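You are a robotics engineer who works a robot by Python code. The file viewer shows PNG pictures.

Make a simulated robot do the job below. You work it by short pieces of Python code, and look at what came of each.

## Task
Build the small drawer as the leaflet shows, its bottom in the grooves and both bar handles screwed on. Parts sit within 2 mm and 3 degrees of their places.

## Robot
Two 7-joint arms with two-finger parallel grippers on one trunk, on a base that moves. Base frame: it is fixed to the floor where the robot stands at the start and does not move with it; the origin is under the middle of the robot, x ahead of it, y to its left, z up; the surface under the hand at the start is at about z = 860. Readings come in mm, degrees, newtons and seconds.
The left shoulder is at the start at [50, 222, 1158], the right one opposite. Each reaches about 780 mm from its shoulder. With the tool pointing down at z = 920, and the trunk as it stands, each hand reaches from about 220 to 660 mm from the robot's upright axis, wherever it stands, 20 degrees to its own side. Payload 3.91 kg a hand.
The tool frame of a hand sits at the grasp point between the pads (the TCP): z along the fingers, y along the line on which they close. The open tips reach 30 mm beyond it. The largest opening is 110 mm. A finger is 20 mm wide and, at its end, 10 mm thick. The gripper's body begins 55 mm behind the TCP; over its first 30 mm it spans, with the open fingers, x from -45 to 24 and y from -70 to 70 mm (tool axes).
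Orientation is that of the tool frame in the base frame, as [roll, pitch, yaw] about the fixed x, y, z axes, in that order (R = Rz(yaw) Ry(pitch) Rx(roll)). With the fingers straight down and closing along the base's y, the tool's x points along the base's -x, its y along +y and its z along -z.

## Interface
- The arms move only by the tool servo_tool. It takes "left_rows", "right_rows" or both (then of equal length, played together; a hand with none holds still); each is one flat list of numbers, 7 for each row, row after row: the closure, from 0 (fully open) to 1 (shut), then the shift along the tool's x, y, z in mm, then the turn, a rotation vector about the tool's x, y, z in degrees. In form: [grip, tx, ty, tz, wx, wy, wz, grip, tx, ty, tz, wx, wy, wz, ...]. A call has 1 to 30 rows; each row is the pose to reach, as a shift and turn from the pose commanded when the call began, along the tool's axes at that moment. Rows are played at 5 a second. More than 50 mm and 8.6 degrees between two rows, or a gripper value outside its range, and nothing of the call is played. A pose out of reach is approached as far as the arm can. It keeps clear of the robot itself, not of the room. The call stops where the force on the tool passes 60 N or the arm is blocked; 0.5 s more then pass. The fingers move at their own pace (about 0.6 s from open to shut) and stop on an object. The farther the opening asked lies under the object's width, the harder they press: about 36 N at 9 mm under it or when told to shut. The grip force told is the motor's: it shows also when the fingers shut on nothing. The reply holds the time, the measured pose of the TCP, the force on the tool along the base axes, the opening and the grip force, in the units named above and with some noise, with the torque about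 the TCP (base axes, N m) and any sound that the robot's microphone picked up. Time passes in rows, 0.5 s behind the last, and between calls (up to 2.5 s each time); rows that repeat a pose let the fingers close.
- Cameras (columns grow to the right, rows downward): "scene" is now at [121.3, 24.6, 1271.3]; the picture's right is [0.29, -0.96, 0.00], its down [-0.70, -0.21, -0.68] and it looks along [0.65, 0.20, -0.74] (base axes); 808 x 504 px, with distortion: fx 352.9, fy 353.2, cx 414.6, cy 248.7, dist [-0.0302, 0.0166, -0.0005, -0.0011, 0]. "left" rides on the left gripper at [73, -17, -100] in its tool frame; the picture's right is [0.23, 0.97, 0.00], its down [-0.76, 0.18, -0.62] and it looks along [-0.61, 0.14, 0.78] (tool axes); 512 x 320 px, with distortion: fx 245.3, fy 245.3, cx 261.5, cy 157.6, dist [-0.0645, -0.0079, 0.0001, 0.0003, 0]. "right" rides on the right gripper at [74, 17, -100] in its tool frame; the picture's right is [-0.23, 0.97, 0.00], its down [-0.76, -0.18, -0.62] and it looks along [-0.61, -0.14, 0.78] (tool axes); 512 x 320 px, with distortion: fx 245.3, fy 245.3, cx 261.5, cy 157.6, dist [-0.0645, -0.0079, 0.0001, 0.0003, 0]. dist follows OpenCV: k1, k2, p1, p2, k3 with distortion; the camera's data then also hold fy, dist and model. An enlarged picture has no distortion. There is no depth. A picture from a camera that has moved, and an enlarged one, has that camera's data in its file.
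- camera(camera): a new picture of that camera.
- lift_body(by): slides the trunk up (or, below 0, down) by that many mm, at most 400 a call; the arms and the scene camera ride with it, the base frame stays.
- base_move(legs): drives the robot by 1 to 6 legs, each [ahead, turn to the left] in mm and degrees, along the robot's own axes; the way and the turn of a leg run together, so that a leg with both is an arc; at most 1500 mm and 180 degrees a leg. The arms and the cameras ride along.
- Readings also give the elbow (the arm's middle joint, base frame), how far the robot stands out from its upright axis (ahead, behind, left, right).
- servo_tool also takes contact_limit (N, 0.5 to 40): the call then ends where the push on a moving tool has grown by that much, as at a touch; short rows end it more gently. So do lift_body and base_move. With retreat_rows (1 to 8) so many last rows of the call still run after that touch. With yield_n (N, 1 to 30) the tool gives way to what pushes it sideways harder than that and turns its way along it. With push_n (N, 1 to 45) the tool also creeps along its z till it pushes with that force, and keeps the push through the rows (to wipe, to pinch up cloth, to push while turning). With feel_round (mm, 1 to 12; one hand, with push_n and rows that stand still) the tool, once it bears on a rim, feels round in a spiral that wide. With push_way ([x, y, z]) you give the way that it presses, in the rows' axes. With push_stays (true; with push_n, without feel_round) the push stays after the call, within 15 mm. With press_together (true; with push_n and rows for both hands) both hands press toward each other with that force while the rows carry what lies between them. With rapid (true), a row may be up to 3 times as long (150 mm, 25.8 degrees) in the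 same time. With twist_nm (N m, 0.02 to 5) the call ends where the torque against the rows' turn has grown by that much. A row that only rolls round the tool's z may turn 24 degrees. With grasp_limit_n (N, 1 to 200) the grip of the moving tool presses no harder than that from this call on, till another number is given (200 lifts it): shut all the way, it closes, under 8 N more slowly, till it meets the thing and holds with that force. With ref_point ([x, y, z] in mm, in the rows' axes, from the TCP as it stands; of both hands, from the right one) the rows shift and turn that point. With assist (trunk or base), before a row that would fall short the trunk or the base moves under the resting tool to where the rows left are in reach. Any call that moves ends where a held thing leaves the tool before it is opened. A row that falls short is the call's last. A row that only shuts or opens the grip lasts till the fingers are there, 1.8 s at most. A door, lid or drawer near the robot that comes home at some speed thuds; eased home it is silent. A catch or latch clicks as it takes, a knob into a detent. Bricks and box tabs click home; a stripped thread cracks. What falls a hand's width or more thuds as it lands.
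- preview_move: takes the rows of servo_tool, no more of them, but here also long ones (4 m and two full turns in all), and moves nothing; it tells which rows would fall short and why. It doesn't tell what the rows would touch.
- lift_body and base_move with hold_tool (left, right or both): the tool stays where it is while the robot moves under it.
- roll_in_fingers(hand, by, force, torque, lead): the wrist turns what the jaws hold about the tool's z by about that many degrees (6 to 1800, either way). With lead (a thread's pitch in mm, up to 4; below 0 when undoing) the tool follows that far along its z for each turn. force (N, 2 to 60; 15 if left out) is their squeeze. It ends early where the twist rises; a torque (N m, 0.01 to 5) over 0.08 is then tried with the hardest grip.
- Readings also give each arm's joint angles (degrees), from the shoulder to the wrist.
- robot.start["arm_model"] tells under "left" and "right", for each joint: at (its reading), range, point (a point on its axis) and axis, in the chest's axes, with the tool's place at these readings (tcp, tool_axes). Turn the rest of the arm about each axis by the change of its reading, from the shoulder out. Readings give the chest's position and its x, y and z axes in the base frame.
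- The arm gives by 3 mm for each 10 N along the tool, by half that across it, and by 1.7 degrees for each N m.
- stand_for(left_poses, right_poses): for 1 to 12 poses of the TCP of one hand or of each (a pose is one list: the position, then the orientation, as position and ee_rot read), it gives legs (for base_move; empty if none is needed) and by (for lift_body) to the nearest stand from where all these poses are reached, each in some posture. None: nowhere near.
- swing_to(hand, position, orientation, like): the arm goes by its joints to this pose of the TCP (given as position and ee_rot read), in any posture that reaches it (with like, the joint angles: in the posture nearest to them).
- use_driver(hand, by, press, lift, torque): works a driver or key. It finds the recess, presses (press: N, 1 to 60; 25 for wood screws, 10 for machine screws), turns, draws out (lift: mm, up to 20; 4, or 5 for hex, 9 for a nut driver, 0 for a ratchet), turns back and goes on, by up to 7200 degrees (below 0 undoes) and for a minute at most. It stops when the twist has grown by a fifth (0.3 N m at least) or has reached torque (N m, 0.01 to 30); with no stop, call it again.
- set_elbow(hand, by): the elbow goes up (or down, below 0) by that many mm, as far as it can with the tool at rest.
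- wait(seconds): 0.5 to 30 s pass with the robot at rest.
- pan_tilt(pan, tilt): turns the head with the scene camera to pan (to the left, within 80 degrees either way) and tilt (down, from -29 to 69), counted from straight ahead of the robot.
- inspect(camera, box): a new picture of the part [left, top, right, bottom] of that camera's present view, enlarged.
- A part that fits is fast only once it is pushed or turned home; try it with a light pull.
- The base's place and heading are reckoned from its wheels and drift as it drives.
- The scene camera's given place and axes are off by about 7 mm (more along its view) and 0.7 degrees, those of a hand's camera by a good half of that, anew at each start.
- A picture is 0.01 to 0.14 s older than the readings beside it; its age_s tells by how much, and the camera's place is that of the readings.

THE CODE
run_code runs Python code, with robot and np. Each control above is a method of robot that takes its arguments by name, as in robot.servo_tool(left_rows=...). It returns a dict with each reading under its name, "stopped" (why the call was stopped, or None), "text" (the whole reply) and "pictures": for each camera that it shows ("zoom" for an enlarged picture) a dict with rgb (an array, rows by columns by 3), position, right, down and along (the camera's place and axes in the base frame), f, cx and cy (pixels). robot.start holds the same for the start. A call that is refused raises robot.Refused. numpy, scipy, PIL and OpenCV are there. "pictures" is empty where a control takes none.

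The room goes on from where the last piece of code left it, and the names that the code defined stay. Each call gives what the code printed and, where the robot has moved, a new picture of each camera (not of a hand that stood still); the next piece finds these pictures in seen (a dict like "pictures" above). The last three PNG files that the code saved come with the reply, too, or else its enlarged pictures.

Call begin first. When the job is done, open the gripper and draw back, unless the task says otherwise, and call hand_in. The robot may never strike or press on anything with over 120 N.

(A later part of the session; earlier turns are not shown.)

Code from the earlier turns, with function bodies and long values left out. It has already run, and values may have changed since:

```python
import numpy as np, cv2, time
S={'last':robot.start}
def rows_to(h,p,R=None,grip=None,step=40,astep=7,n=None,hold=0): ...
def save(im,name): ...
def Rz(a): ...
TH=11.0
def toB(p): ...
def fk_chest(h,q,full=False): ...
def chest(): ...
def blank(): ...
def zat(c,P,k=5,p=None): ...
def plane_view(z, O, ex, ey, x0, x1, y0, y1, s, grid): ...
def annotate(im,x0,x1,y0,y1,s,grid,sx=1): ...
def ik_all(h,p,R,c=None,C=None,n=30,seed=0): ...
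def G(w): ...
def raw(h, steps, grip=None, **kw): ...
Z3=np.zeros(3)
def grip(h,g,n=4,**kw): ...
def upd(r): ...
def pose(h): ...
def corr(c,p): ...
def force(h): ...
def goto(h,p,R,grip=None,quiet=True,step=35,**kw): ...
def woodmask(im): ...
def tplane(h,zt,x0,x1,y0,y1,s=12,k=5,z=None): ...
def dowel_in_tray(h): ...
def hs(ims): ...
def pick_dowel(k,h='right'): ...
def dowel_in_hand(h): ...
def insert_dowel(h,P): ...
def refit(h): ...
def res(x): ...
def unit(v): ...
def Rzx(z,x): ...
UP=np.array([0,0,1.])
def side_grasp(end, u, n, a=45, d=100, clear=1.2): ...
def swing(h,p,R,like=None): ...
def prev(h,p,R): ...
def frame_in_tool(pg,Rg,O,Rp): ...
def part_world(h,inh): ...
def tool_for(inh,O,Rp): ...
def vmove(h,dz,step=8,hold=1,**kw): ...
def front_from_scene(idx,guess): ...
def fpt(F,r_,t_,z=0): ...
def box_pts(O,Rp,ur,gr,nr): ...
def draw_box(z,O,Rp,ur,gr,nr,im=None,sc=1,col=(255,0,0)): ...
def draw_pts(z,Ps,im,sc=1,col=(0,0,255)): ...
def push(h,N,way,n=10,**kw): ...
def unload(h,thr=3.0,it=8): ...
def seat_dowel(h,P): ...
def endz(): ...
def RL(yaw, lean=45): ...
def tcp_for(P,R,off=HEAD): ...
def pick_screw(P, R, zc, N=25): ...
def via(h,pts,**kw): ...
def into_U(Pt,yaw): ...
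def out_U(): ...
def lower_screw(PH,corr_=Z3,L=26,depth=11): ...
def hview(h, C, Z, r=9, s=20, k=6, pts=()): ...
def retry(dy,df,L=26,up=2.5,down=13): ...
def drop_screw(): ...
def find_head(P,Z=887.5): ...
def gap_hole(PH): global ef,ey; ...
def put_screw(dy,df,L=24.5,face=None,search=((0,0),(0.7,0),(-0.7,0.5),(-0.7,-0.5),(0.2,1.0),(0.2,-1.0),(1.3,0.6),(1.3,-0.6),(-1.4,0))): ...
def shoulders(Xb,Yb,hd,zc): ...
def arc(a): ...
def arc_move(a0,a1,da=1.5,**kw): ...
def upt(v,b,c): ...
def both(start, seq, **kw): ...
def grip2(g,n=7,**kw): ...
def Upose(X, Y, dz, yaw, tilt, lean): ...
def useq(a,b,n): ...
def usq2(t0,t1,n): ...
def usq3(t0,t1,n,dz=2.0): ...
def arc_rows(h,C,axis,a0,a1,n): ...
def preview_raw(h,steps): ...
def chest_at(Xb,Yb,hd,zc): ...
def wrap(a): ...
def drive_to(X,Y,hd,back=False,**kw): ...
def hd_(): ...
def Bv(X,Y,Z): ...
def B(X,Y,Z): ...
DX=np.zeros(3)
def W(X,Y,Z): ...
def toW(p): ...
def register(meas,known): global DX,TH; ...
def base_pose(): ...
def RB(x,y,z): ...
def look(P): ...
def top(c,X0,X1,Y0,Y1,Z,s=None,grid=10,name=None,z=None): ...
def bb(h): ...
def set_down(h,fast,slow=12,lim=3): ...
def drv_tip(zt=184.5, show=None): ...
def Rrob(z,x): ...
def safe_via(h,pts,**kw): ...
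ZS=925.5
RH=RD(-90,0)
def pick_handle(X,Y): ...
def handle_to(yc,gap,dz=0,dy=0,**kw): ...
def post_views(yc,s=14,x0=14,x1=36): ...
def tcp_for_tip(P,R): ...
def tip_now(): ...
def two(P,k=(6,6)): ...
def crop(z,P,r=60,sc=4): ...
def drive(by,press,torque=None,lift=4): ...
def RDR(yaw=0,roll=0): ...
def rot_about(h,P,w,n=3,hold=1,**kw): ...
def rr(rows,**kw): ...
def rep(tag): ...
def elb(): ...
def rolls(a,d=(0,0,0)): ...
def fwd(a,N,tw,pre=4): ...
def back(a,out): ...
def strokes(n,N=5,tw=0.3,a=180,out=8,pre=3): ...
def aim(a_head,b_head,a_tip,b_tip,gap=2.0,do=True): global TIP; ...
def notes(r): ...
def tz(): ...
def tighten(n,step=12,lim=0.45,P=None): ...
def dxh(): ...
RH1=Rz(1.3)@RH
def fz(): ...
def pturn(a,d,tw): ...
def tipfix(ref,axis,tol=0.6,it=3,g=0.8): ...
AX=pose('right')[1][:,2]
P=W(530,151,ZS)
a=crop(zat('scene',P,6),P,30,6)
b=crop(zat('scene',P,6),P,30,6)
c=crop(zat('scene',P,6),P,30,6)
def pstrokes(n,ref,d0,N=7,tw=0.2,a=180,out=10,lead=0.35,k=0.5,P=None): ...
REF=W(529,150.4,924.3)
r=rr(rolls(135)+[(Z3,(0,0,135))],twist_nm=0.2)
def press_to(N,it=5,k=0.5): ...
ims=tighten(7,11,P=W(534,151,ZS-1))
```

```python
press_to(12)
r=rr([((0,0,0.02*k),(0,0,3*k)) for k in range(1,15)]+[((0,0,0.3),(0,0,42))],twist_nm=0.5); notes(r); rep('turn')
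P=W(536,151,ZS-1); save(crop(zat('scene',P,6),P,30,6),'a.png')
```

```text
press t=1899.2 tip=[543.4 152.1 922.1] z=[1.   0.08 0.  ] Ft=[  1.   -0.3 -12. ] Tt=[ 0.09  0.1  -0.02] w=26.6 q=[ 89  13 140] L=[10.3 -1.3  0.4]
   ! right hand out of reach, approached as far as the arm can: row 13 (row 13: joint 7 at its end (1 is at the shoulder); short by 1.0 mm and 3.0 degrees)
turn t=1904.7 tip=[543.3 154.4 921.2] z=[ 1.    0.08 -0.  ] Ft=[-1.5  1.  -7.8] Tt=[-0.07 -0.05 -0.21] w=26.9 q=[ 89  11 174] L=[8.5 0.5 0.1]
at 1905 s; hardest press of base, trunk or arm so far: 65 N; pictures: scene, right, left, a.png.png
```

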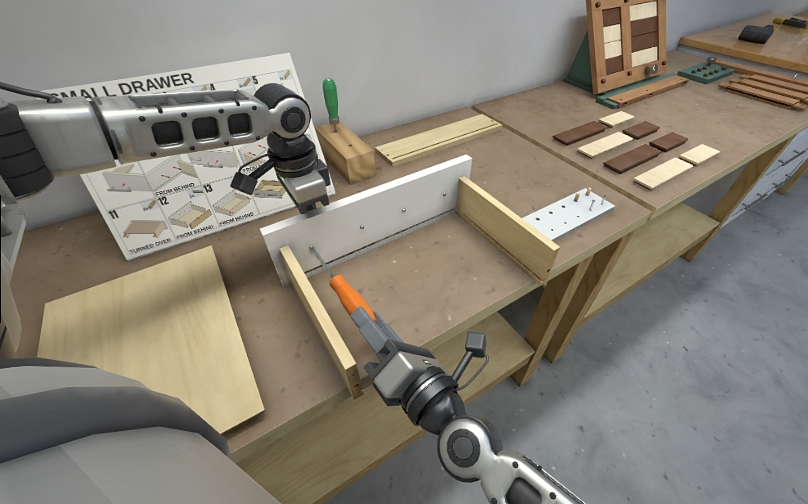

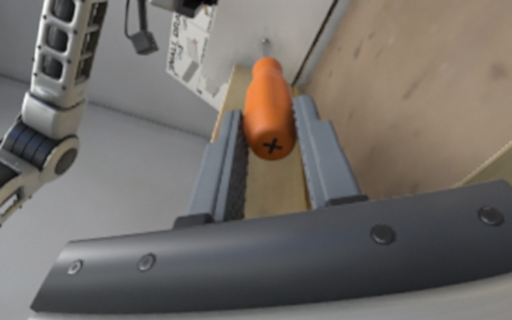

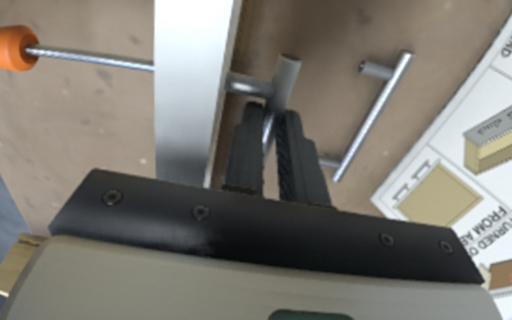

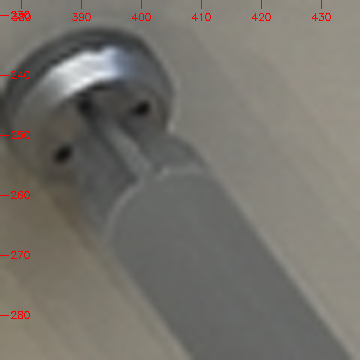

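```python
rr([(Z3,(0,0,-3)),(Z3,(0,0,-6))]); ref=tip_now(); 
back(87,13); rep('back'); 
REF=W(540,152.3,922.6); tipfix(REF,AX); rep('fixed')
rr([((0,0,4),Z3),((0,0,8),Z3),((0,0,10),Z3),((0,0,10),Z3)]); press_to(12)
P=W(540,152,ZS-1); a=crop(zat('scene',P,6),P,30,6)
r=rr([((0,0,0.04*k),(0,0,4*k)) for k in range(1,20)]+[((0,0,0.8),(0,0,76))],twist_nm=0.5); notes(r); rep('turn')
save(hs([a,crop(zat('scene',P,6),P,30,6)]),'a.png')
```

```text
back t=1907.8 tip=[534.4 150.8 923. ] z=[ 1.    0.07 -0.  ] Ft=[-0.2 -0.2  0.9] Tt=[ 0.05 -0.05  0.03] w=26.8 q=[98 17 79] L=[ 3.1  1.6 -0.9]
fixed t=1909.7 tip=[534.3 151.7 922.9] z=[ 1.    0.08 -0.  ] Ft=[-0.5 -0.9  0. ] Tt=[ 0.05 -0.04 -0.  ] w=26.8 q=[97 17 79] L=[3.5 1.6 1.1]
press t=1911.6 tip=[542.  152.  921.8] z=[ 1.    0.08 -0.  ] Ft=[  1.4  -0.4 -11.6] Tt=[-0.01  0.2  -0.02] w=26.8 q=[96 17 81] L=[ 9.  -0.1  0.7]
turn t=1916.0 tip=[544.2 153.  921.2] z=[ 1.    0.08 -0.01] Ft=[-1.7 -0.2 -5.9] Tt=[-0.01 -0.21  0.14] w=26.8 q=[ 90  10 156] L=[ 9.   1.  -0.2]
at 1916 s; hardest press of base, trunk or arm so far: 65 N; pictures: scene, right, a.png.png
```

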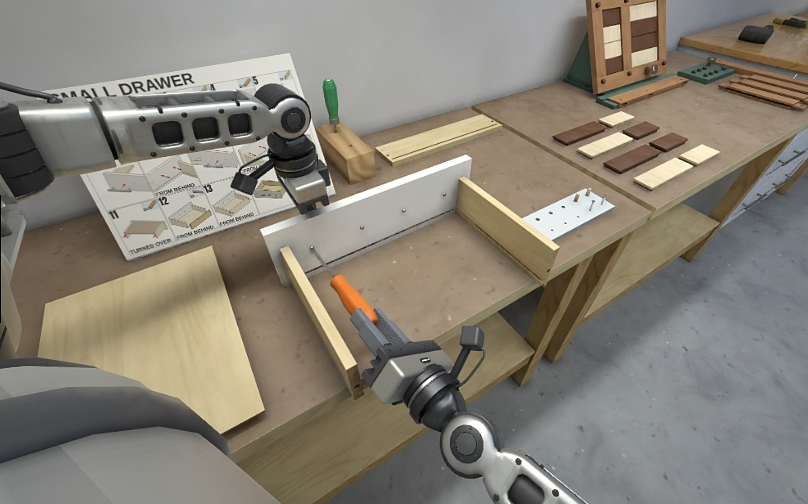

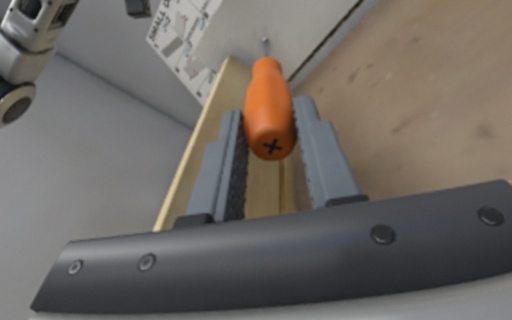

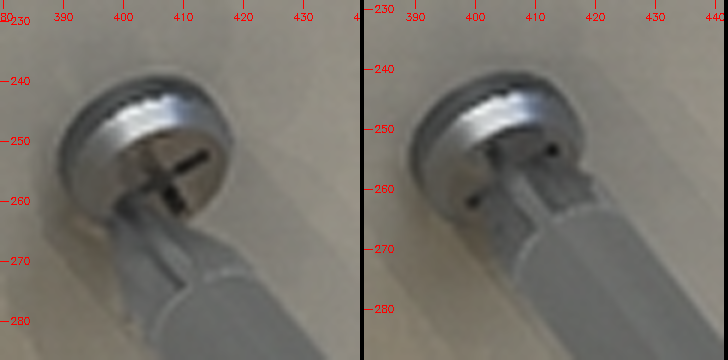

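```python
back(92,18); rep('back')
P=W(534,152,ZS-1); za,zb=two(P)
save(hs([crop(za,P,40,6),crop(zb,P,40,6)]),'a.png')
```

```text
back t=1918.2 tip=[529.1 150.5 923.8] z=[ 1.    0.08 -0.  ] Ft=[ 0.4 -1.2 -1.6] Tt=[ 0.03 -0.03  0.  ] w=26.9 q=[99 20 65] L=[2.3 1.9 1.6]
at 1918 s; hardest press of base, trunk or arm so far: 65 N; pictures: scene, right, a.png.png
```

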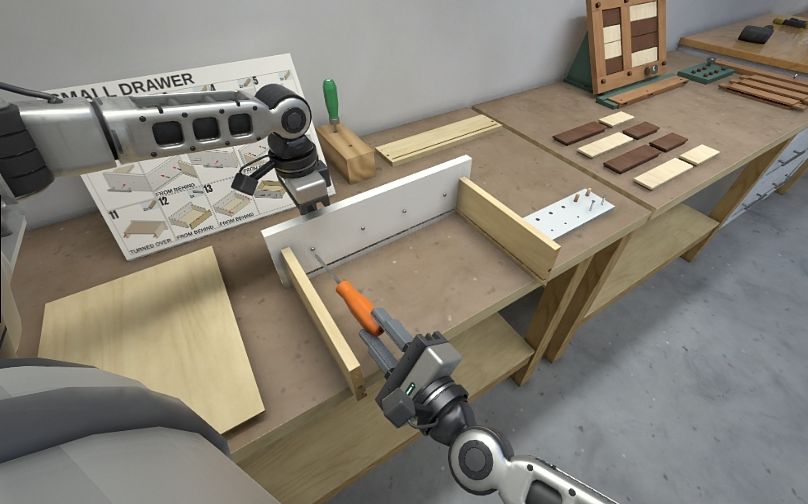

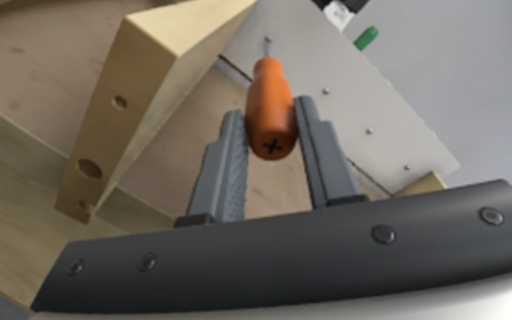

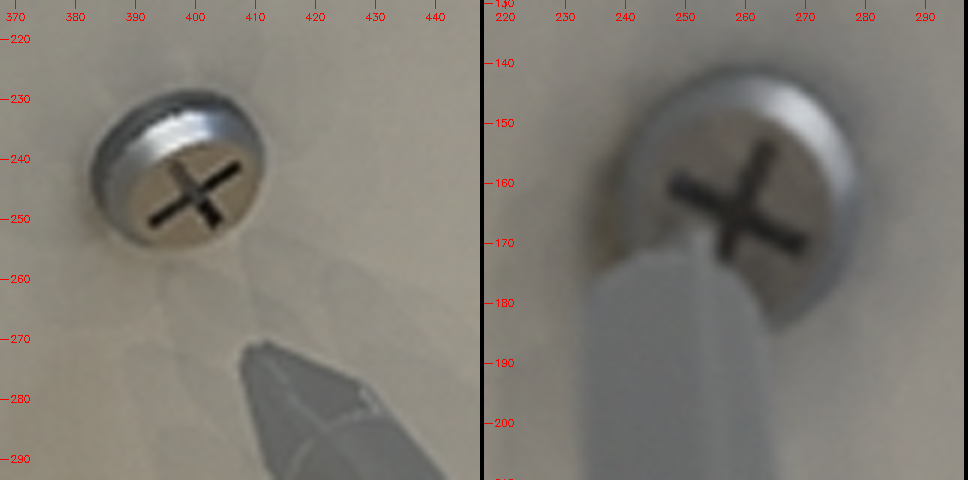

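```python
hd,tp=aim((399.7,246),(259,165.3),(410,271.8),(252.5,169),gap=1.0)
rr([((0,0,1),(0,0,3)),((0,0,3),(0,0,5)),((0,0,5),(0,0,7)),((0,0,7),(0,0,8)),((0,0,7),(0,0,8))]); press_to(12)
P=W(540,152,ZS-1); a=crop(zat('scene',P,6),P,30,6)
r=rr([((0,0,0.04*k),(0,0,3.5*k)) for k in range(1,24)]+[((0,0,0.9),(0,0,80.5))],twist_nm=0.5); notes(r); rep('turn')
save(hs([a,crop(zat('scene',P,6),P,30,6)]),'a.png')
```

```text
head [538.1 152.4 924.6] tip [526.1 153.9 925.4] move [10.97 -1.62 -0.74] tip in tool [  3.   -0.5 195.8]
press t=1921.9 tip=[545.4 148.6 923. ] z=[ 1.    0.07 -0.  ] Ft=[ -0.4   0.1 -12.1] Tt=[ 0.01  0.15 -0.01] w=26.9 q=[98 19 74] L=[ 9.1 -0.7  0.3]
turn t=1929.5 tip=[546.  153.1 919.4] z=[ 1.    0.08 -0.01] Ft=[-2.7  0.1 -9.3] Tt=[ 0.15 -0.47 -0.06] w=26.9 q=[ 94  12 153] L=[11.7  0.9  0.1]
at 1930 s; hardest press of base, trunk or arm so far: 65 N; pictures: scene, right, left, a.png.png
```

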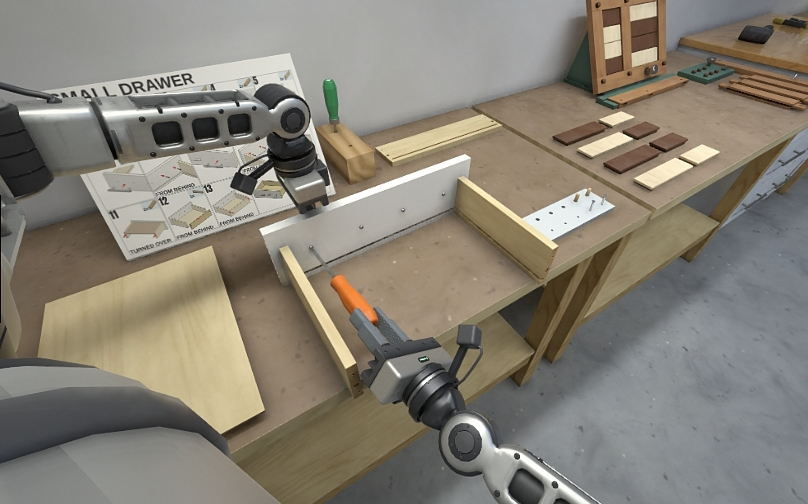

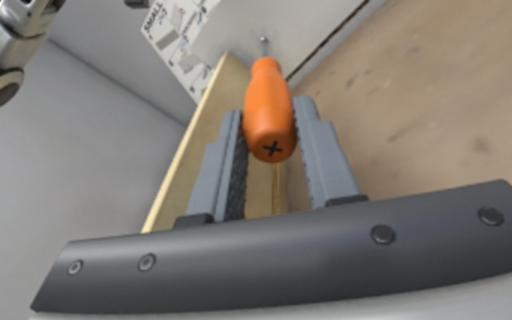

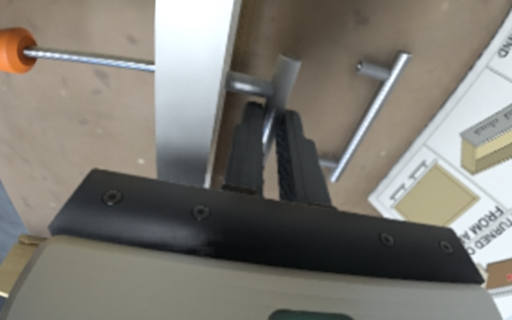

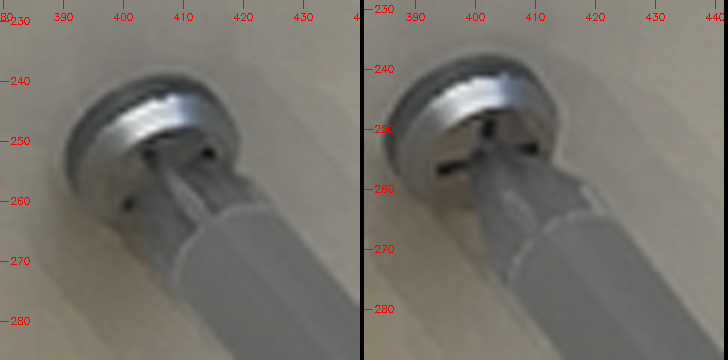

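```python
rr([((0,0,-6),Z3),((0,0,-14),Z3),((0,0,-25),Z3)]); 
R=RDR(1)
safe_via('right',[(tcp_for_tip(W(505,135,ZS+3),R),R),(tcp_for_tip(W(490,60,1000),R),R)]); bb('right')
unload('left'); grip('left',G(24),n=4); bb('left')
vmove('left',60,step=12); goto('left',W(600,100,1020),RH1); bb('left')
z=zat('left',W(570,105,ZS),1.6); a=top('left',530,610,20,190,ZS,s=5,grid=10,z=z); save(a,'a.png')
ims=[]
for y in (152,56,-32,-128):
    P=W(538,y,ZS); ims.append(crop(zat('scene',P,6),P,28,4))
save(hs(ims),'b.png')
```

```text
t=1933.7 right p=[ 291.3   56.5 1000.8] z=[1.   0.02 0.  ] x=[-0. -0.  1.] F=[ 0.   0.1 -1. ] T=[-0.04  0.07 -0.01] w=26.9 g=32.8 q=[ 45  22 -90 106 126  20 101]
t=1936.0 left p=[588.8 133.6 950.6] z=[ 0.02 -0.   -1.  ] x=[-0.02  1.   -0.  ] F=[-0.5 -1.4  0.3] T=[-0.02 -0.01  0.  ] w=24.0 g=0.3 q=[ 67  73 -79  89  82 -79  -9]
t=1938.6 left p=[ 600.8   99.7 1020.2] z=[ 0.  0. -1.] x=[-0.02  1.    0.  ] F=[ 0.  -0.3 -0.2] T=[ 0.02 -0.    0.01] w=24.0 g=0.1 q=[ 75  68 -74  82  84 -92 -11]
at 1939 s; hardest press of base, trunk or arm so far: 65 N; pictures: scene, right, left, a.png.png, b.png.png
```

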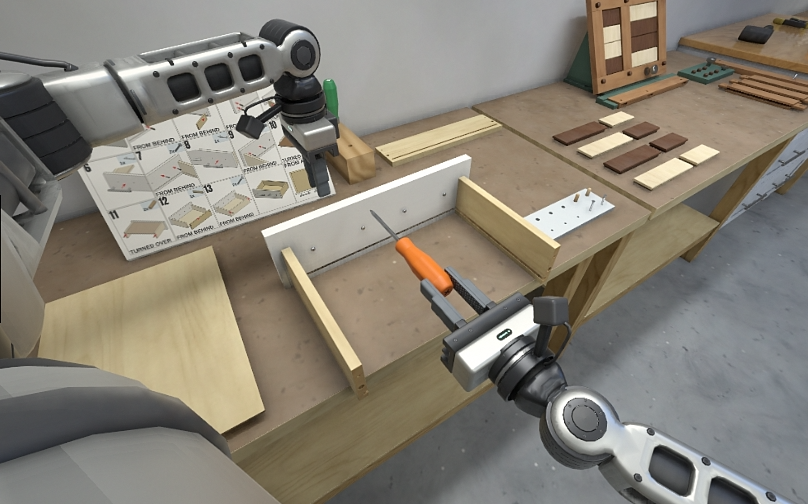

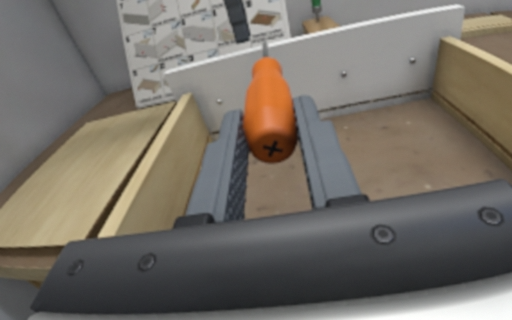

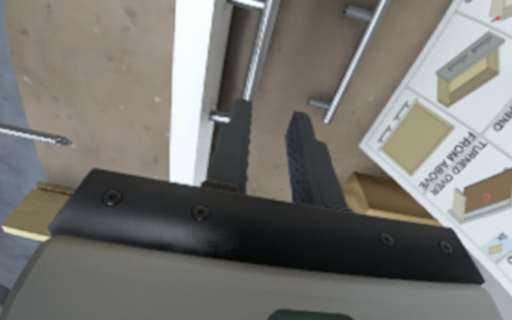

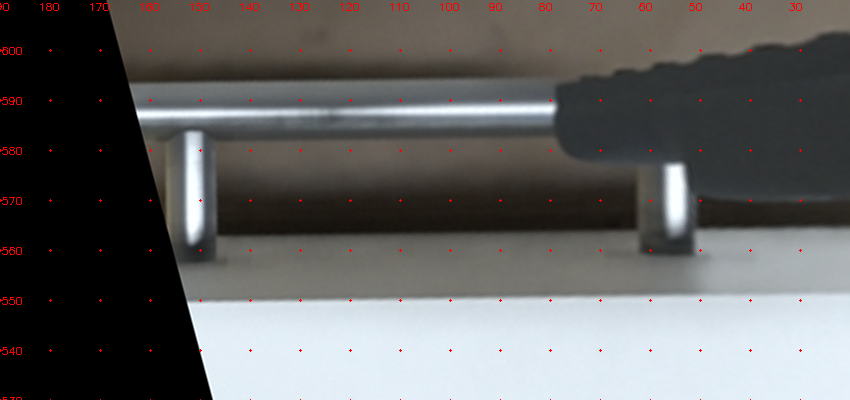

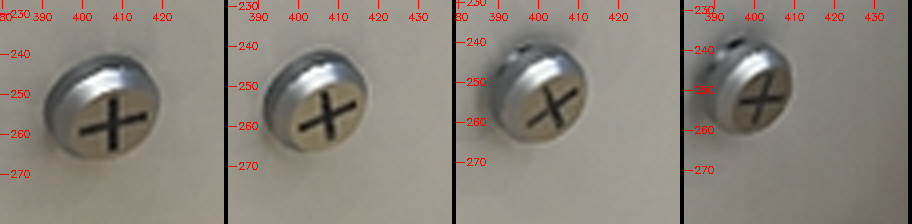

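```python
ok=safe_via('left',[(W(680,112,1000),RH),(W(688.5,115.5,960),RH)]); bb('left')
z=zat('left',W(688,125,866),1.5); a=top('left',640,780,30,200,866,s=4,grid=10,z=z); save(a,'a.png')
print(robot.preview_move(left_rows=rows_to('left',W(688.5,115.5,890),RH))['text'])
```

```text
t=1940.7 left p=[689.1 112.8 959.2] z=[ 0.01  0.   -1.  ] x=[0. 1. 0.] F=[-0.2  0.2  0. ] T=[-0.04 -0.01  0.03] w=24.0 g=0.0 q=[ 73  60 -77  53  84 -83 -33]
every row is in reach
at 1941 s; hardest press of base, trunk or arm so far: 65 N; pictures: scene, left, a.png.png
```

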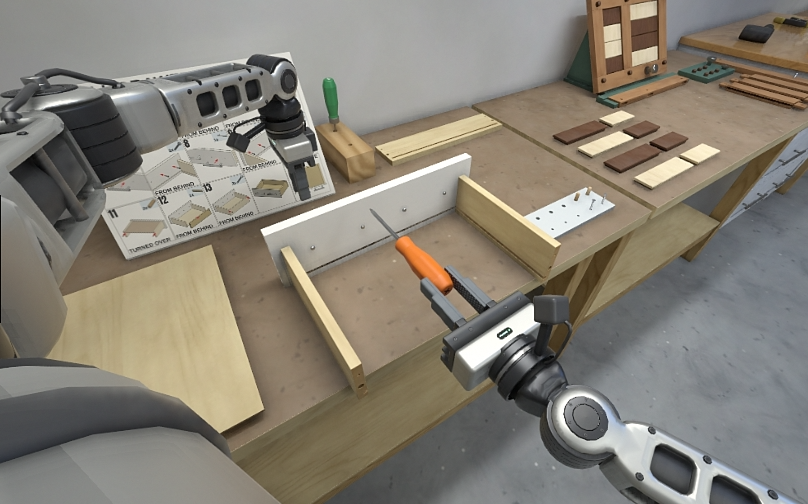

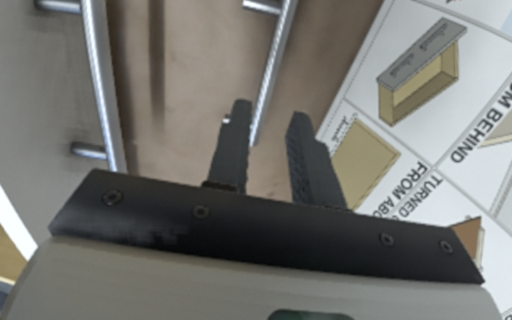

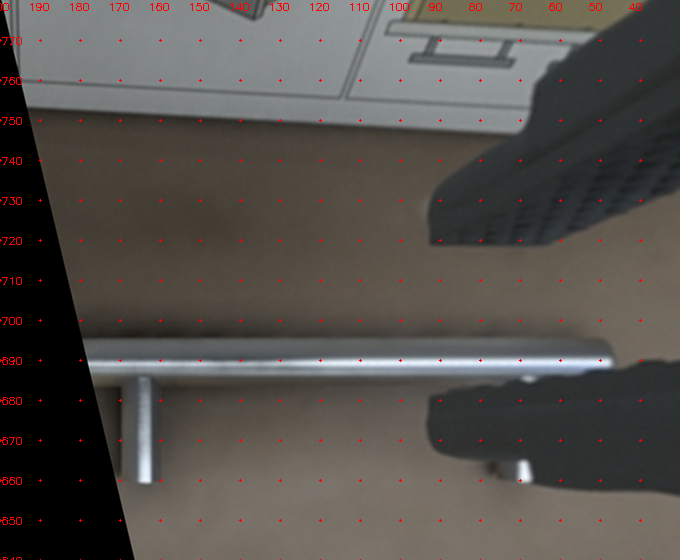

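```python
INH=pick_handle(689.5,116.7); bb('left')
blank()
```

```text
! stopped in row 29 (left hand): the force on the tool changed by as much as was asked; the commanded pose now lies on the row's line, as far along as the tool got
t=1949.1 left p=[689.3 116.2 889.9] z=[-0.    0.01 -1.  ] x=[0.   1.   0.01] F=[0.8 0.5 1.1] T=[ 0.   -0.03  0.02] w=24.0 g=0.1 q=[ 65  55 -77  45  85 -75 -37]
t=1950.9 left p=[688.4 115.7 890.2] z=[-0.    0.01 -1.  ] x=[0.   1.   0.01] F=[-0.7 -0.1  1.3] T=[ 0.01 -0.    0.01] w=11.0 g=35.8 q=[ 65  56 -76  46  85 -75 -36]
handle in tool [ 0.86  0.05 24.19]
t=1952.7 left p=[688.7 116.7 945.3] z=[-0.    0.01 -1.  ] x=[-0.    1.    0.01] F=[-0.6  0.3 -1. ] T=[0.   0.   0.02] w=11.0 g=36.3 q=[ 70  60 -75  53  83 -82 -34]
at 1953 s; hardest press of base, trunk or arm so far: 65 N; pictures: scene, right, left
```

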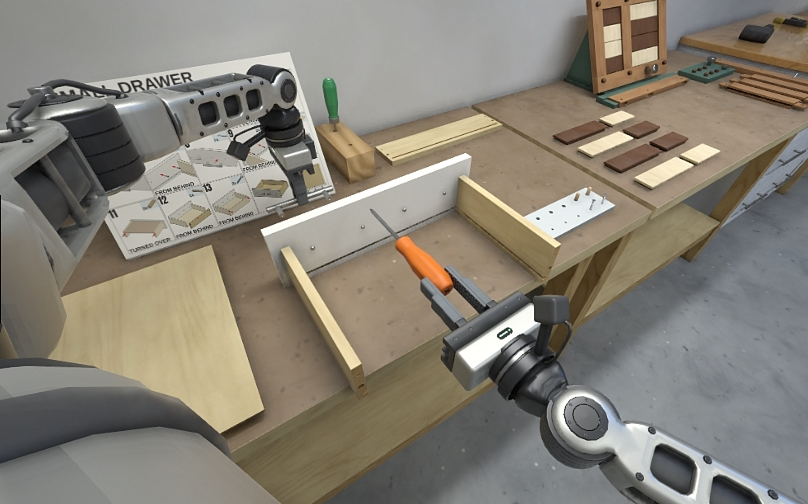

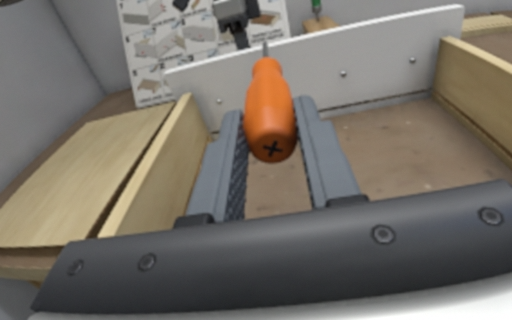

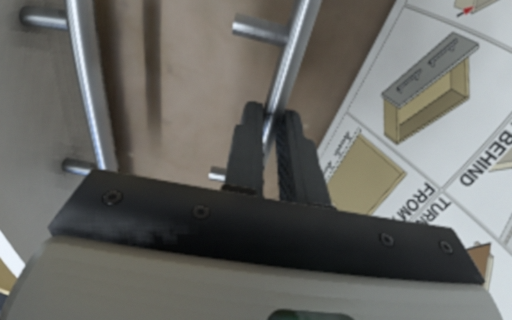

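```python
def fore_clear(pts,c):
    a,b=pts[3][:2]-c[:2],pts[5][:2]-c[:2]; t=np.clip(-(a@(b-a))/((b-a)@(b-a)),0,1); return np.linalg.norm(a+t*(b-a))
def evalbase(Xb,Yb,hd,zc):
    c,C=chest_at(Xb,Yb,hd,zc); c=c+DX; out=[]
    for P in (W(597,-110,950),W(597,-80,1010)):
        s=ik_all('left',P,RH,c,C,n=6); out.append(None if not s else int(s[0][1][3]))
    for y,yaw in ((-32,1),(-128,-1.5)):
        R=RDR(yaw); s=ik_all('right',tcp_for_tip(W(542,y,ZS),R),R,c,C,n=25)
        if not s: out.append(None); continue
        lo=min(s,key=lambda t:t[2][3][2]); out.append((int(fore_clear(lo[2],c)),np.round(lo[1]).astype(int).tolist()))
    print(Xb,Yb,hd,zc,out)
for a in [(3,326,-64,1231),(3,226,-64,1231),(25,230,-64,1231),(25,230,-50,1231),(25,200,-40,1231),(25,170,-30,1231),(25,230,-75,1231),(25,230,-50,1170)]: evalbase(*a)
blank()
```

```text
3 326 -64 1231 [None, None, (213, [15, -10, -27, 71, -90, 37, -92]), (257, [27, -10, -19, 54, -83, 42, -100])]
3 226 -64 1231 [51, 64, (209, [9, -3, -48, 83, -90, 17, -86]), (201, [11, -11, -28, 74, -93, 33, -91])]
25 230 -64 1231 [56, 69, (219, [7, 1, -48, 88, -89, 17, -84]), (208, [9, -8, -27, 79, -93, 34, -89])]
25 230 -50 1231 [17, 45, (196, [-7, -2, -27, 98, -100, 24, -84]), (239, [2, 2, -21, 91, -92, 28, -85])]
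25 200 -40 1231 [None, 32, (192, [-16, 0, -24, 106, -100, 18, -85]), (248, [-8, 7, -18, 102, -92, 20, -83])]
25 170 -30 1231 [None, None, (215, [-18, 12, -31, 112, -90, -3, -89]), (241, [-18, 7, -13, 110, -89, 14, -88])]
25 230 -75 1231 [71, 81, (184, [8, -9, -48, 79, -91, 27, -89]), (205, [16, -13, -37, 67, 94, -35, 86])]
25 230 -50 1170 [27, 45, (197, [-6, -2, -28, 109, -124, 28, -57]), (257, [4, 5, -23, 103, -113, 27, -58])]
at 1953 s; hardest press of base, trunk or arm so far: 65 N; pictures: none, as the robot has not moved
```

```python
R=RDR(1)
safe_via('right',[(tcp_for_tip(W(450,60,1020),R),R)])
safe_via('left',[(W(680,117,1040),RH),(W(590,110,1060),RH)])
r=upd(robot.base_move(legs=[[95,0]])); notes(r); print(np.round(base_pose(),1),S['st']['chest position']); bb('left'); bb('right')
look(W(480,-60,900))
im=top('scene',260,600,-230,250,950,s=2,grid=20); save(im,'b.png')
```

```text
[ 42.5 240.7 -64.2] [0.1, 241.4, 1234.4]
t=1957.4 left p=[ 630.9   25.3 1057. ] z=[ 0. -0. -1.] x=[ 0.  1. -0.] F=[-0.   0.3 -0.7] T=[ 0.01 -0.    0.03] w=11.0 g=36.5 q=[ 77  70 -71  86  85 -96 -10]
t=1957.4 right p=[ 291.6  -28.  1021.9] z=[1.   0.02 0.  ] x=[-0. -0.  1.] F=[ 0.4  1.  -0.7] T=[0.02 0.06 0.01] w=26.9 g=32.8 q=[ 48  29 -92 116 129  24  99]
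at 1959 s; hardest press of base, trunk or arm so far: 65 N; pictures: scene, right, left, b.png.png
```

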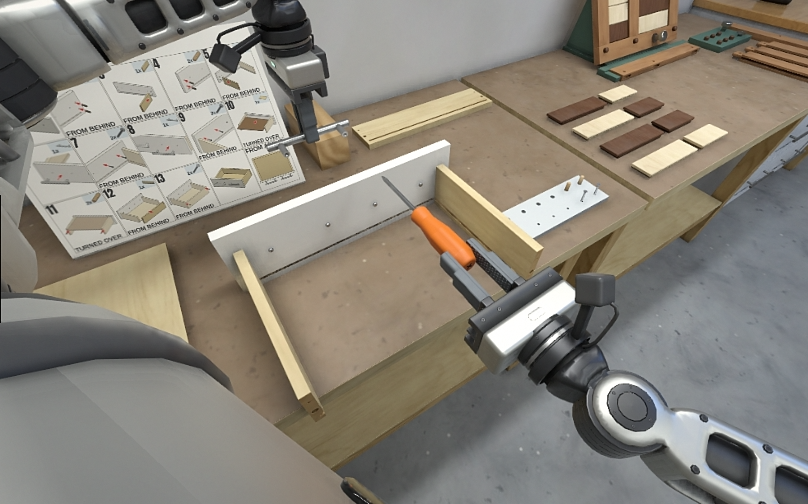

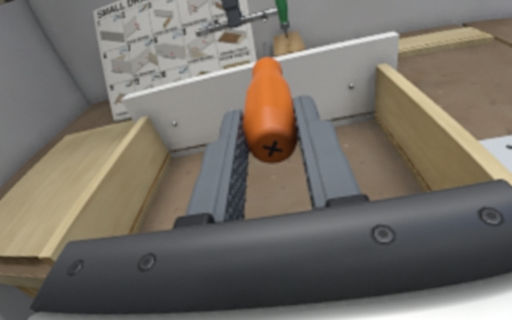

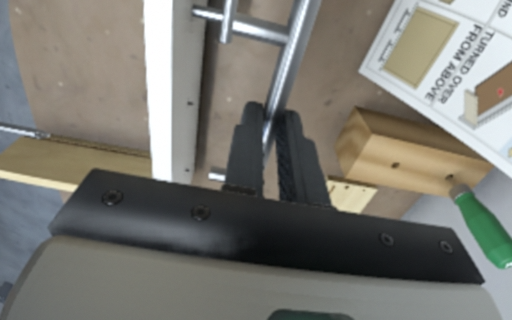

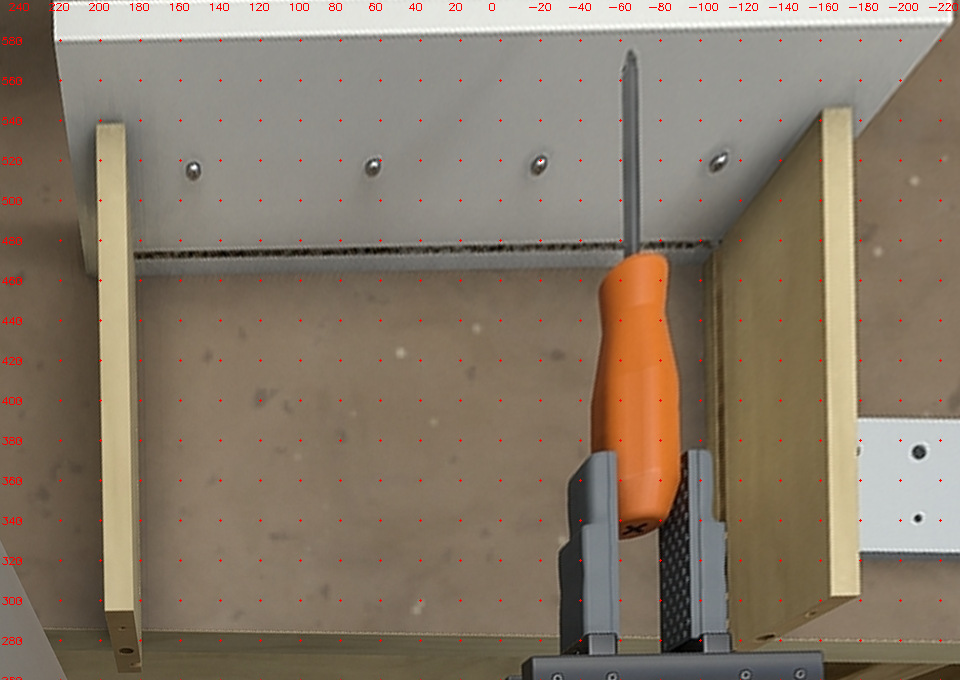

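```python
U0=np.array([542.5,13.2]); UY=1.25
def Uw(u,v,z):
    c,s=np.cos(np.radians(UY)),np.sin(np.radians(UY)); return W(U0[0]+c*u-s*v,U0[1]+s*u+c*v,z)
def Uv(u,v,z): return Rz(TH+UY)@np.array([u,v,z],float)
def toU(P):
    p=toW(P); c,s=np.cos(np.radians(UY)),np.sin(np.radians(UY)); d=p[:2]-U0; return np.array([c*d[0]+s*d[1],-s*d[0]+c*d[1],p[2]])
def utop(c,u0,u1,v0,v1,Z,s,grid,z):
    im=plane_view(z,Uw(0,0,Z),Uv(0,-1,0),Uv(1,0,0),-v1,-v0,u0,u1,s,grid); return annotate(im,-v1,-v0,u0,u1,s,grid,-1)
def handle_pose(v,gap,dz=0): return tool_for(INH,Uw(48+gap,v,ZS+dz),Rz(TH+UY))
def post_views(vc,s=14,x0=14,x1=38):
    return hs([utop('left',x0,x1,v-13,v+13,ZS,s,2,zat('left',Uw(24,v,ZS),6)) for v in (vc+48,vc-48)])
p,R=handle_pose(-92,14)
ok=safe_via('left',[(p+UP*90,R)])
if ok: goto('left',p,R,step=15); bb('left')
save(post_views(-92),'a.png')
```

```text
t=1962.5 left p=[606.3 -77.8 948.8] z=[-0.04  0.01 -1.  ] x=[-0.02  1.    0.01] F=[ 0.1 -0.3 -1.1] T=[-0.04 -0.   -0.01] w=11.0 g=36.4 q=[ 71  47 -74  63  80 -86 -10]
at 1963 s; hardest press of base, trunk or arm so far: 65 N; pictures: scene, left, a.png.png
```

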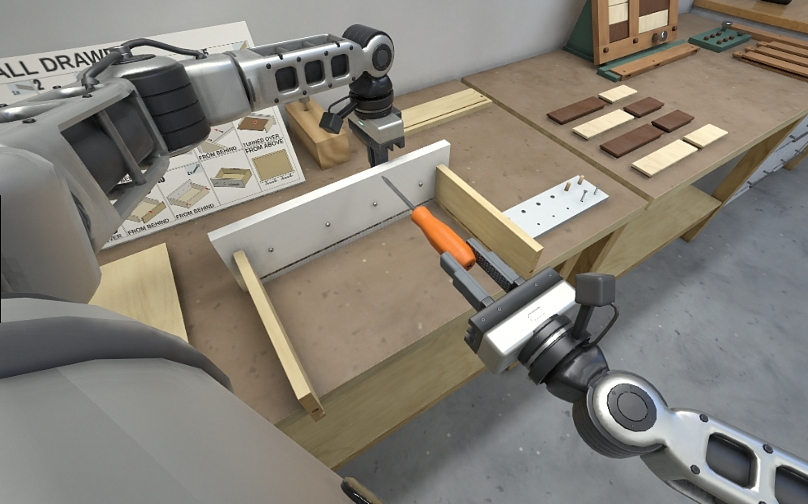

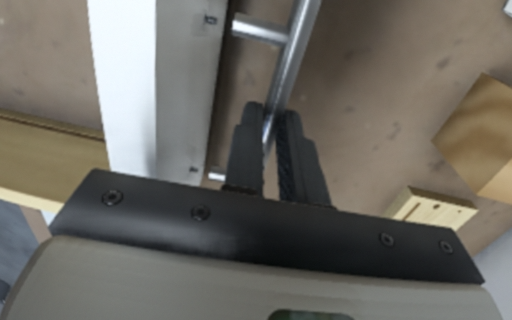

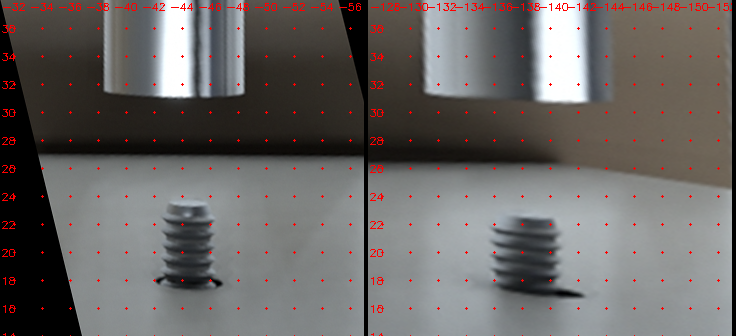

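```python
raw('left',[(Uv(-2,-0.5,0),Z3),(Uv(-4,-1,-0.1),Z3),(Uv(-5.8,-1,-0.2),Z3),(Uv(-5.8,-1,-0.2),Z3)]); bb('left')
save(post_views(-92),'a.png')
```

```text
t=1963.4 left p=[600.6 -79.1 949. ] z=[-0.04  0.01 -1.  ] x=[-0.02  1.    0.01] F=[-0.3 -0.4 -1.2] T=[ 0.01 -0.01  0.  ] w=11.0 g=36.0 q=[ 70  47 -74  64  80 -86  -9]
at 1963 s; hardest press of base, trunk or arm so far: 65 N; pictures: scene, right, left, a.png.png
```

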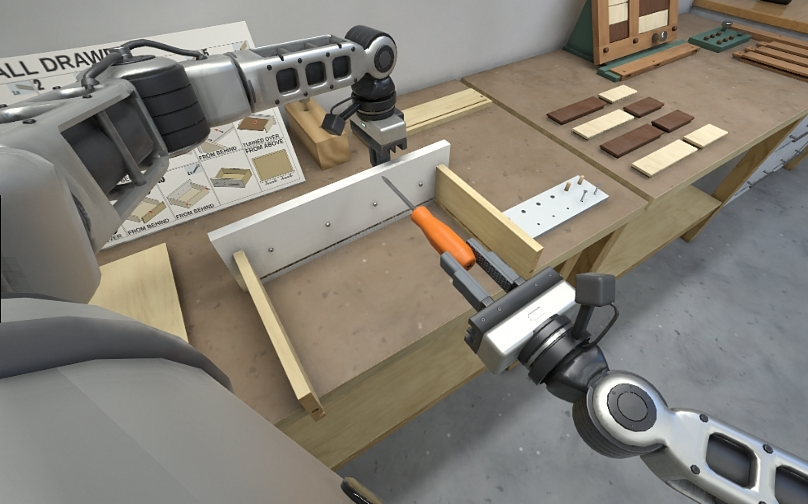

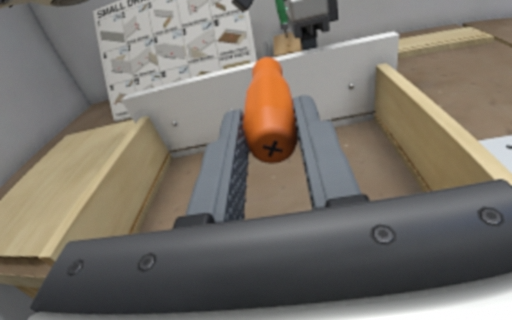

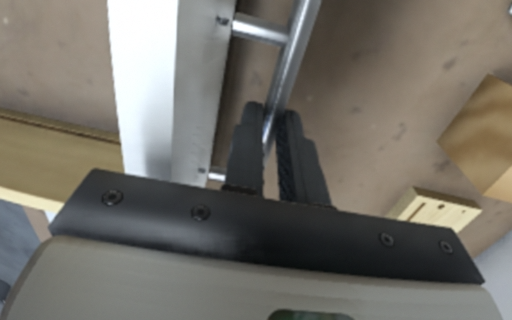

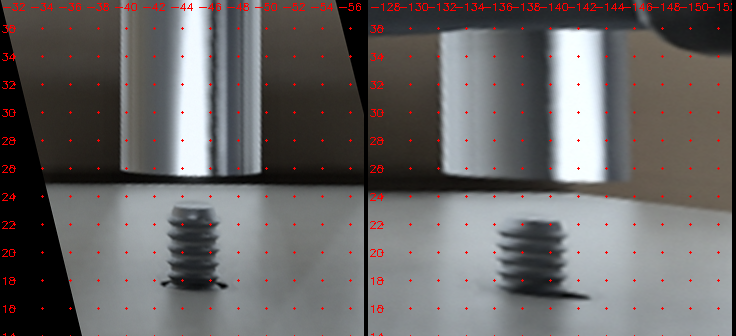

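```python
for i in range(3):
    r=raw('left',[(Uv(-0.77*k,0,0),Z3) for k in (1,2,3,3)]); bb('left')
a=post_views(-92)
R=RDR(UY)
safe_via('right',[(tcp_for_tip(Uw(-60,-44,ZS+8),R),R)]); 
goto('right',tcp_for_tip(Uw(-19,-44,ZS-1),R),R,step=10); bb('right'); elb()
P=Uw(-13,-44,ZS); za,zb=two(P)
save(a,'a.png'); save(hs([crop(za,P,40,6),crop(zb,P,40,6)]),'b.png')
```

```text
t=1964.3 left p=[598.5 -78.9 949.9] z=[-0.04  0.01 -1.  ] x=[-0.02  1.    0.01] F=[-0.5 -0.3 -1.5] T=[-0.05  0.01  0.03] w=11.0 g=35.7 q=[ 70  48 -74  65  80 -86  -9]
t=1965.2 left p=[595.9 -79.3 950.2] z=[-0.04  0.01 -1.  ] x=[-0.02  1.    0.01] F=[-0.6 -0.2 -1.5] T=[ 0.02 -0.01  0.01] w=11.0 g=35.7 q=[ 70  48 -74  65  80 -86  -8]
t=1966.1 left p=[593.7 -78.9 949.3] z=[-0.04  0.01 -1.  ] x=[-0.02  1.    0.01] F=[ 0.2  0.2 -1.2] T=[-0.03  0.01  0.01] w=11.0 g=35.5 q=[ 70  48 -74  66  80 -86  -8]
t=1969.2 right p=[327.8 -35.3 925.3] z=[ 1.    0.03 -0.  ] x=[ 0. -0.  1.] F=[-0.   0.5 -0.3] T=[-0.04  0.06  0.  ] w=26.9 g=33.2 q=[ 35  20 -86  92  79  16 140]
   elbow [-138.  -84. 1001.] [ 35  20 -86  92  79  16 140]
at 1969 s; hardest press of base, trunk or arm so far: 65 N; pictures: scene, right, left, a.png.png, b.png.png
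```

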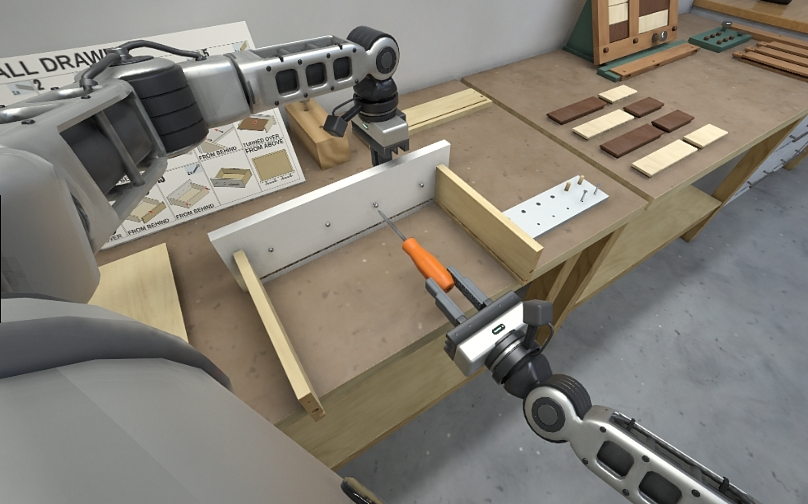

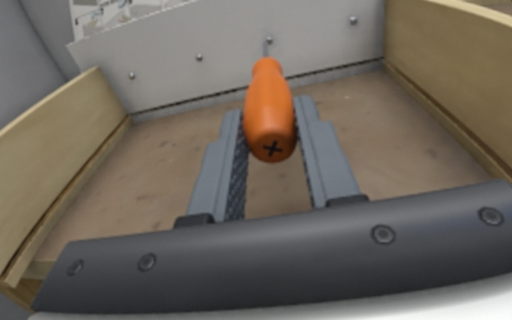

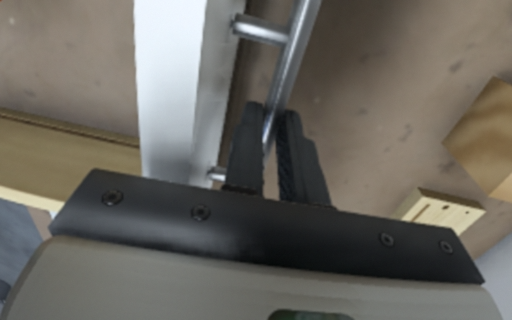

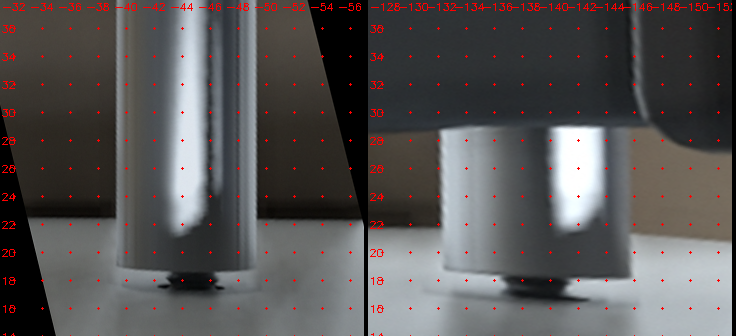

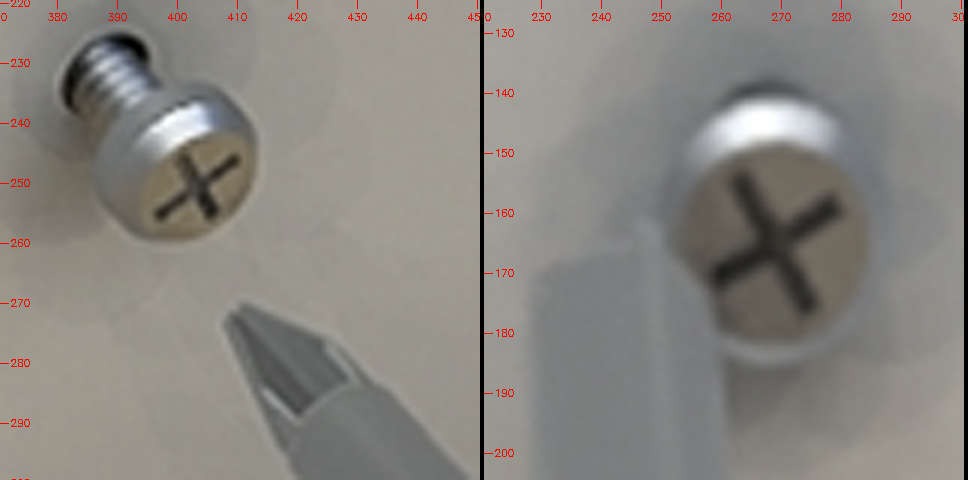

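```python
hd,tp=aim((403.3,250.7),(268.7,165),(409.7,271.5),(247.5,162.7),do=False)
R=RDR(UY)
safe_via('right',[(tcp_for_tip(Uw(-70,-44,ZS+10),R),R),(tcp_for_tip(Uw(-110,-60,1000),R),R),(W(150,-130,1080),R)]); elb()
p,R=pose('right'); q=np.array(S['st']['right_joint angles']); like=q.copy(); like[4]-=180; like[5]*=-1; like[6]-=180; print(like)
blank()
```

```text
head [536.9 -32.  923.6] tip [525.3 -28.4 927.2] move [ 9.55 -3.74 -3.62] tip in tool [  2.   -1.7 197.6]
   elbow [-319.  -56. 1063.] [ 15  54 -39 127 116 -15 116]
[ 15.1  53.7 -38.9 126.9 -64.1  15.4 -64.3]
at 1973 s; hardest press of base, trunk or arm so far: 65 N; pictures: scene, right
```

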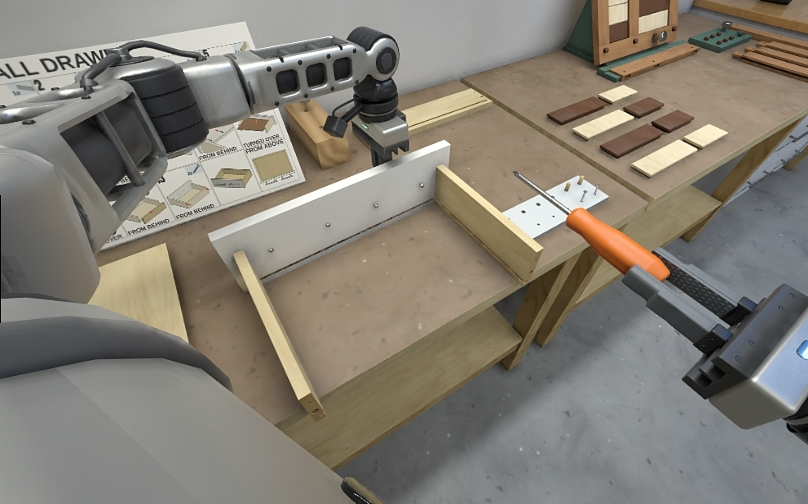

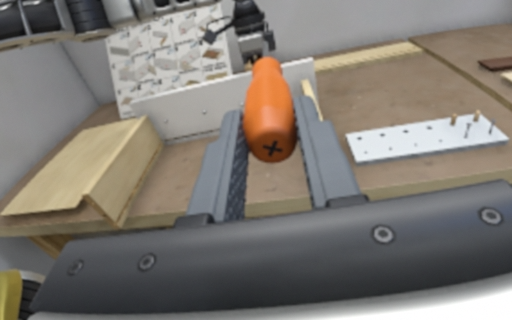

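```python
swing('right',p,R,like); elb()
TIP=np.array([2.0,-1.7,197.0])
R=RDR(UY)
safe_via('right',[(tcp_for_tip(Uw(-110,-55,1000),R),R),(tcp_for_tip(Uw(-50,-45,ZS+3),R),R)]); elb()
R=RDR(UY,-60)
goto('right',tcp_for_tip(Uw(-18,-45,ZS-1.5),R),R,step=10); bb('right'); elb()
P=Uw(-12,-45,ZS-1.5); za,zb=two(P)
save(hs([crop(za,P,40,6),crop(zb,P,40,6)]),'b.png')
```

```text
Traceback (most recent call last):
  File "code190", line 1, in <module>
    swing('right',p,R,like); elb()
    ~~~~~^^^^^^^^^^^^^^^^^^
  File "code50", line 4, in swing
    r=upd(robot.swing_to(hand=h,position=[float(x) for x in p],orientation=[float(x) for x in e_of(R)],**kw)); notes(r); bb(h); return r
          ~~~~~~~~~~~~~~^^^^^^^^^^^^^^^^^^^^^^^^^^^^^^^^^^^^^^^^^^^^^^^^^^^^^^^^^^^^^^^^^^^^^^^^^^^^^^^^^^^^
Refused: it found no way there; nothing moved
at 1973 s; hardest press of base, trunk or arm so far: 65 N; pictures: scene
```

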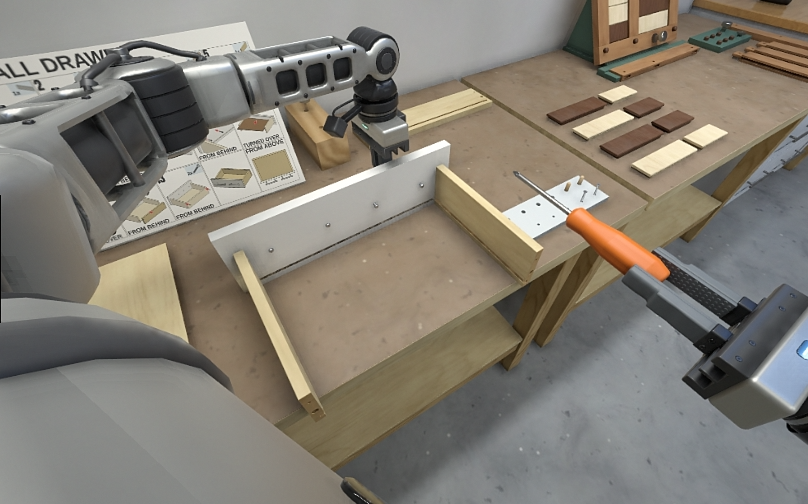

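```python
def fkw(h,q):
    c,C=chest(); pp,RR,pts,axs=fk_chest(h,np.array(q,float),True); return c+C@pp,C@RR,c+pts@C.T
q=np.array(S['st']['right_joint angles']); q2=q.copy(); q2[5]=0
p2,R2,_=fkw('right',q2); print(toW(p2),toB(R2[:,2]))
swing('right',p2,R2,q2); elb()
p,R=pose('right'); q=np.array(S['st']['right_joint angles']); like=q.copy(); like[4]=-95; like[5]*=-1; like[6]=q[4]+q[6]-360+95; print(like)
try: swing('right',p,R,like); elb()
except Exception as e: print(e)
blank()
```

```text
[ 143.54 -176.01 1101.13] [ 0.97 -0.21  0.11]
t=1974.4 right p=[ 142.5 -175.3 1100.9] z=[ 0.97 -0.21  0.11] x=[-0.12  0.01  0.99] F=[-0.4 -0.5 -0.8] T=[ 0.02  0.08 -0.01] w=26.9 g=33.0 q=[ 15  54 -38 127 114   0 118]
   elbow [-318.  -55. 1059.] [ 15  54 -38 127 114   0 118]
[ 14.7  53.5 -38.5 126.8 -95.    0.4 -33.4]
it found no way there; nothing moved
at 1974 s; hardest press of base, trunk or arm so far: 65 N; pictures: scene, right
```

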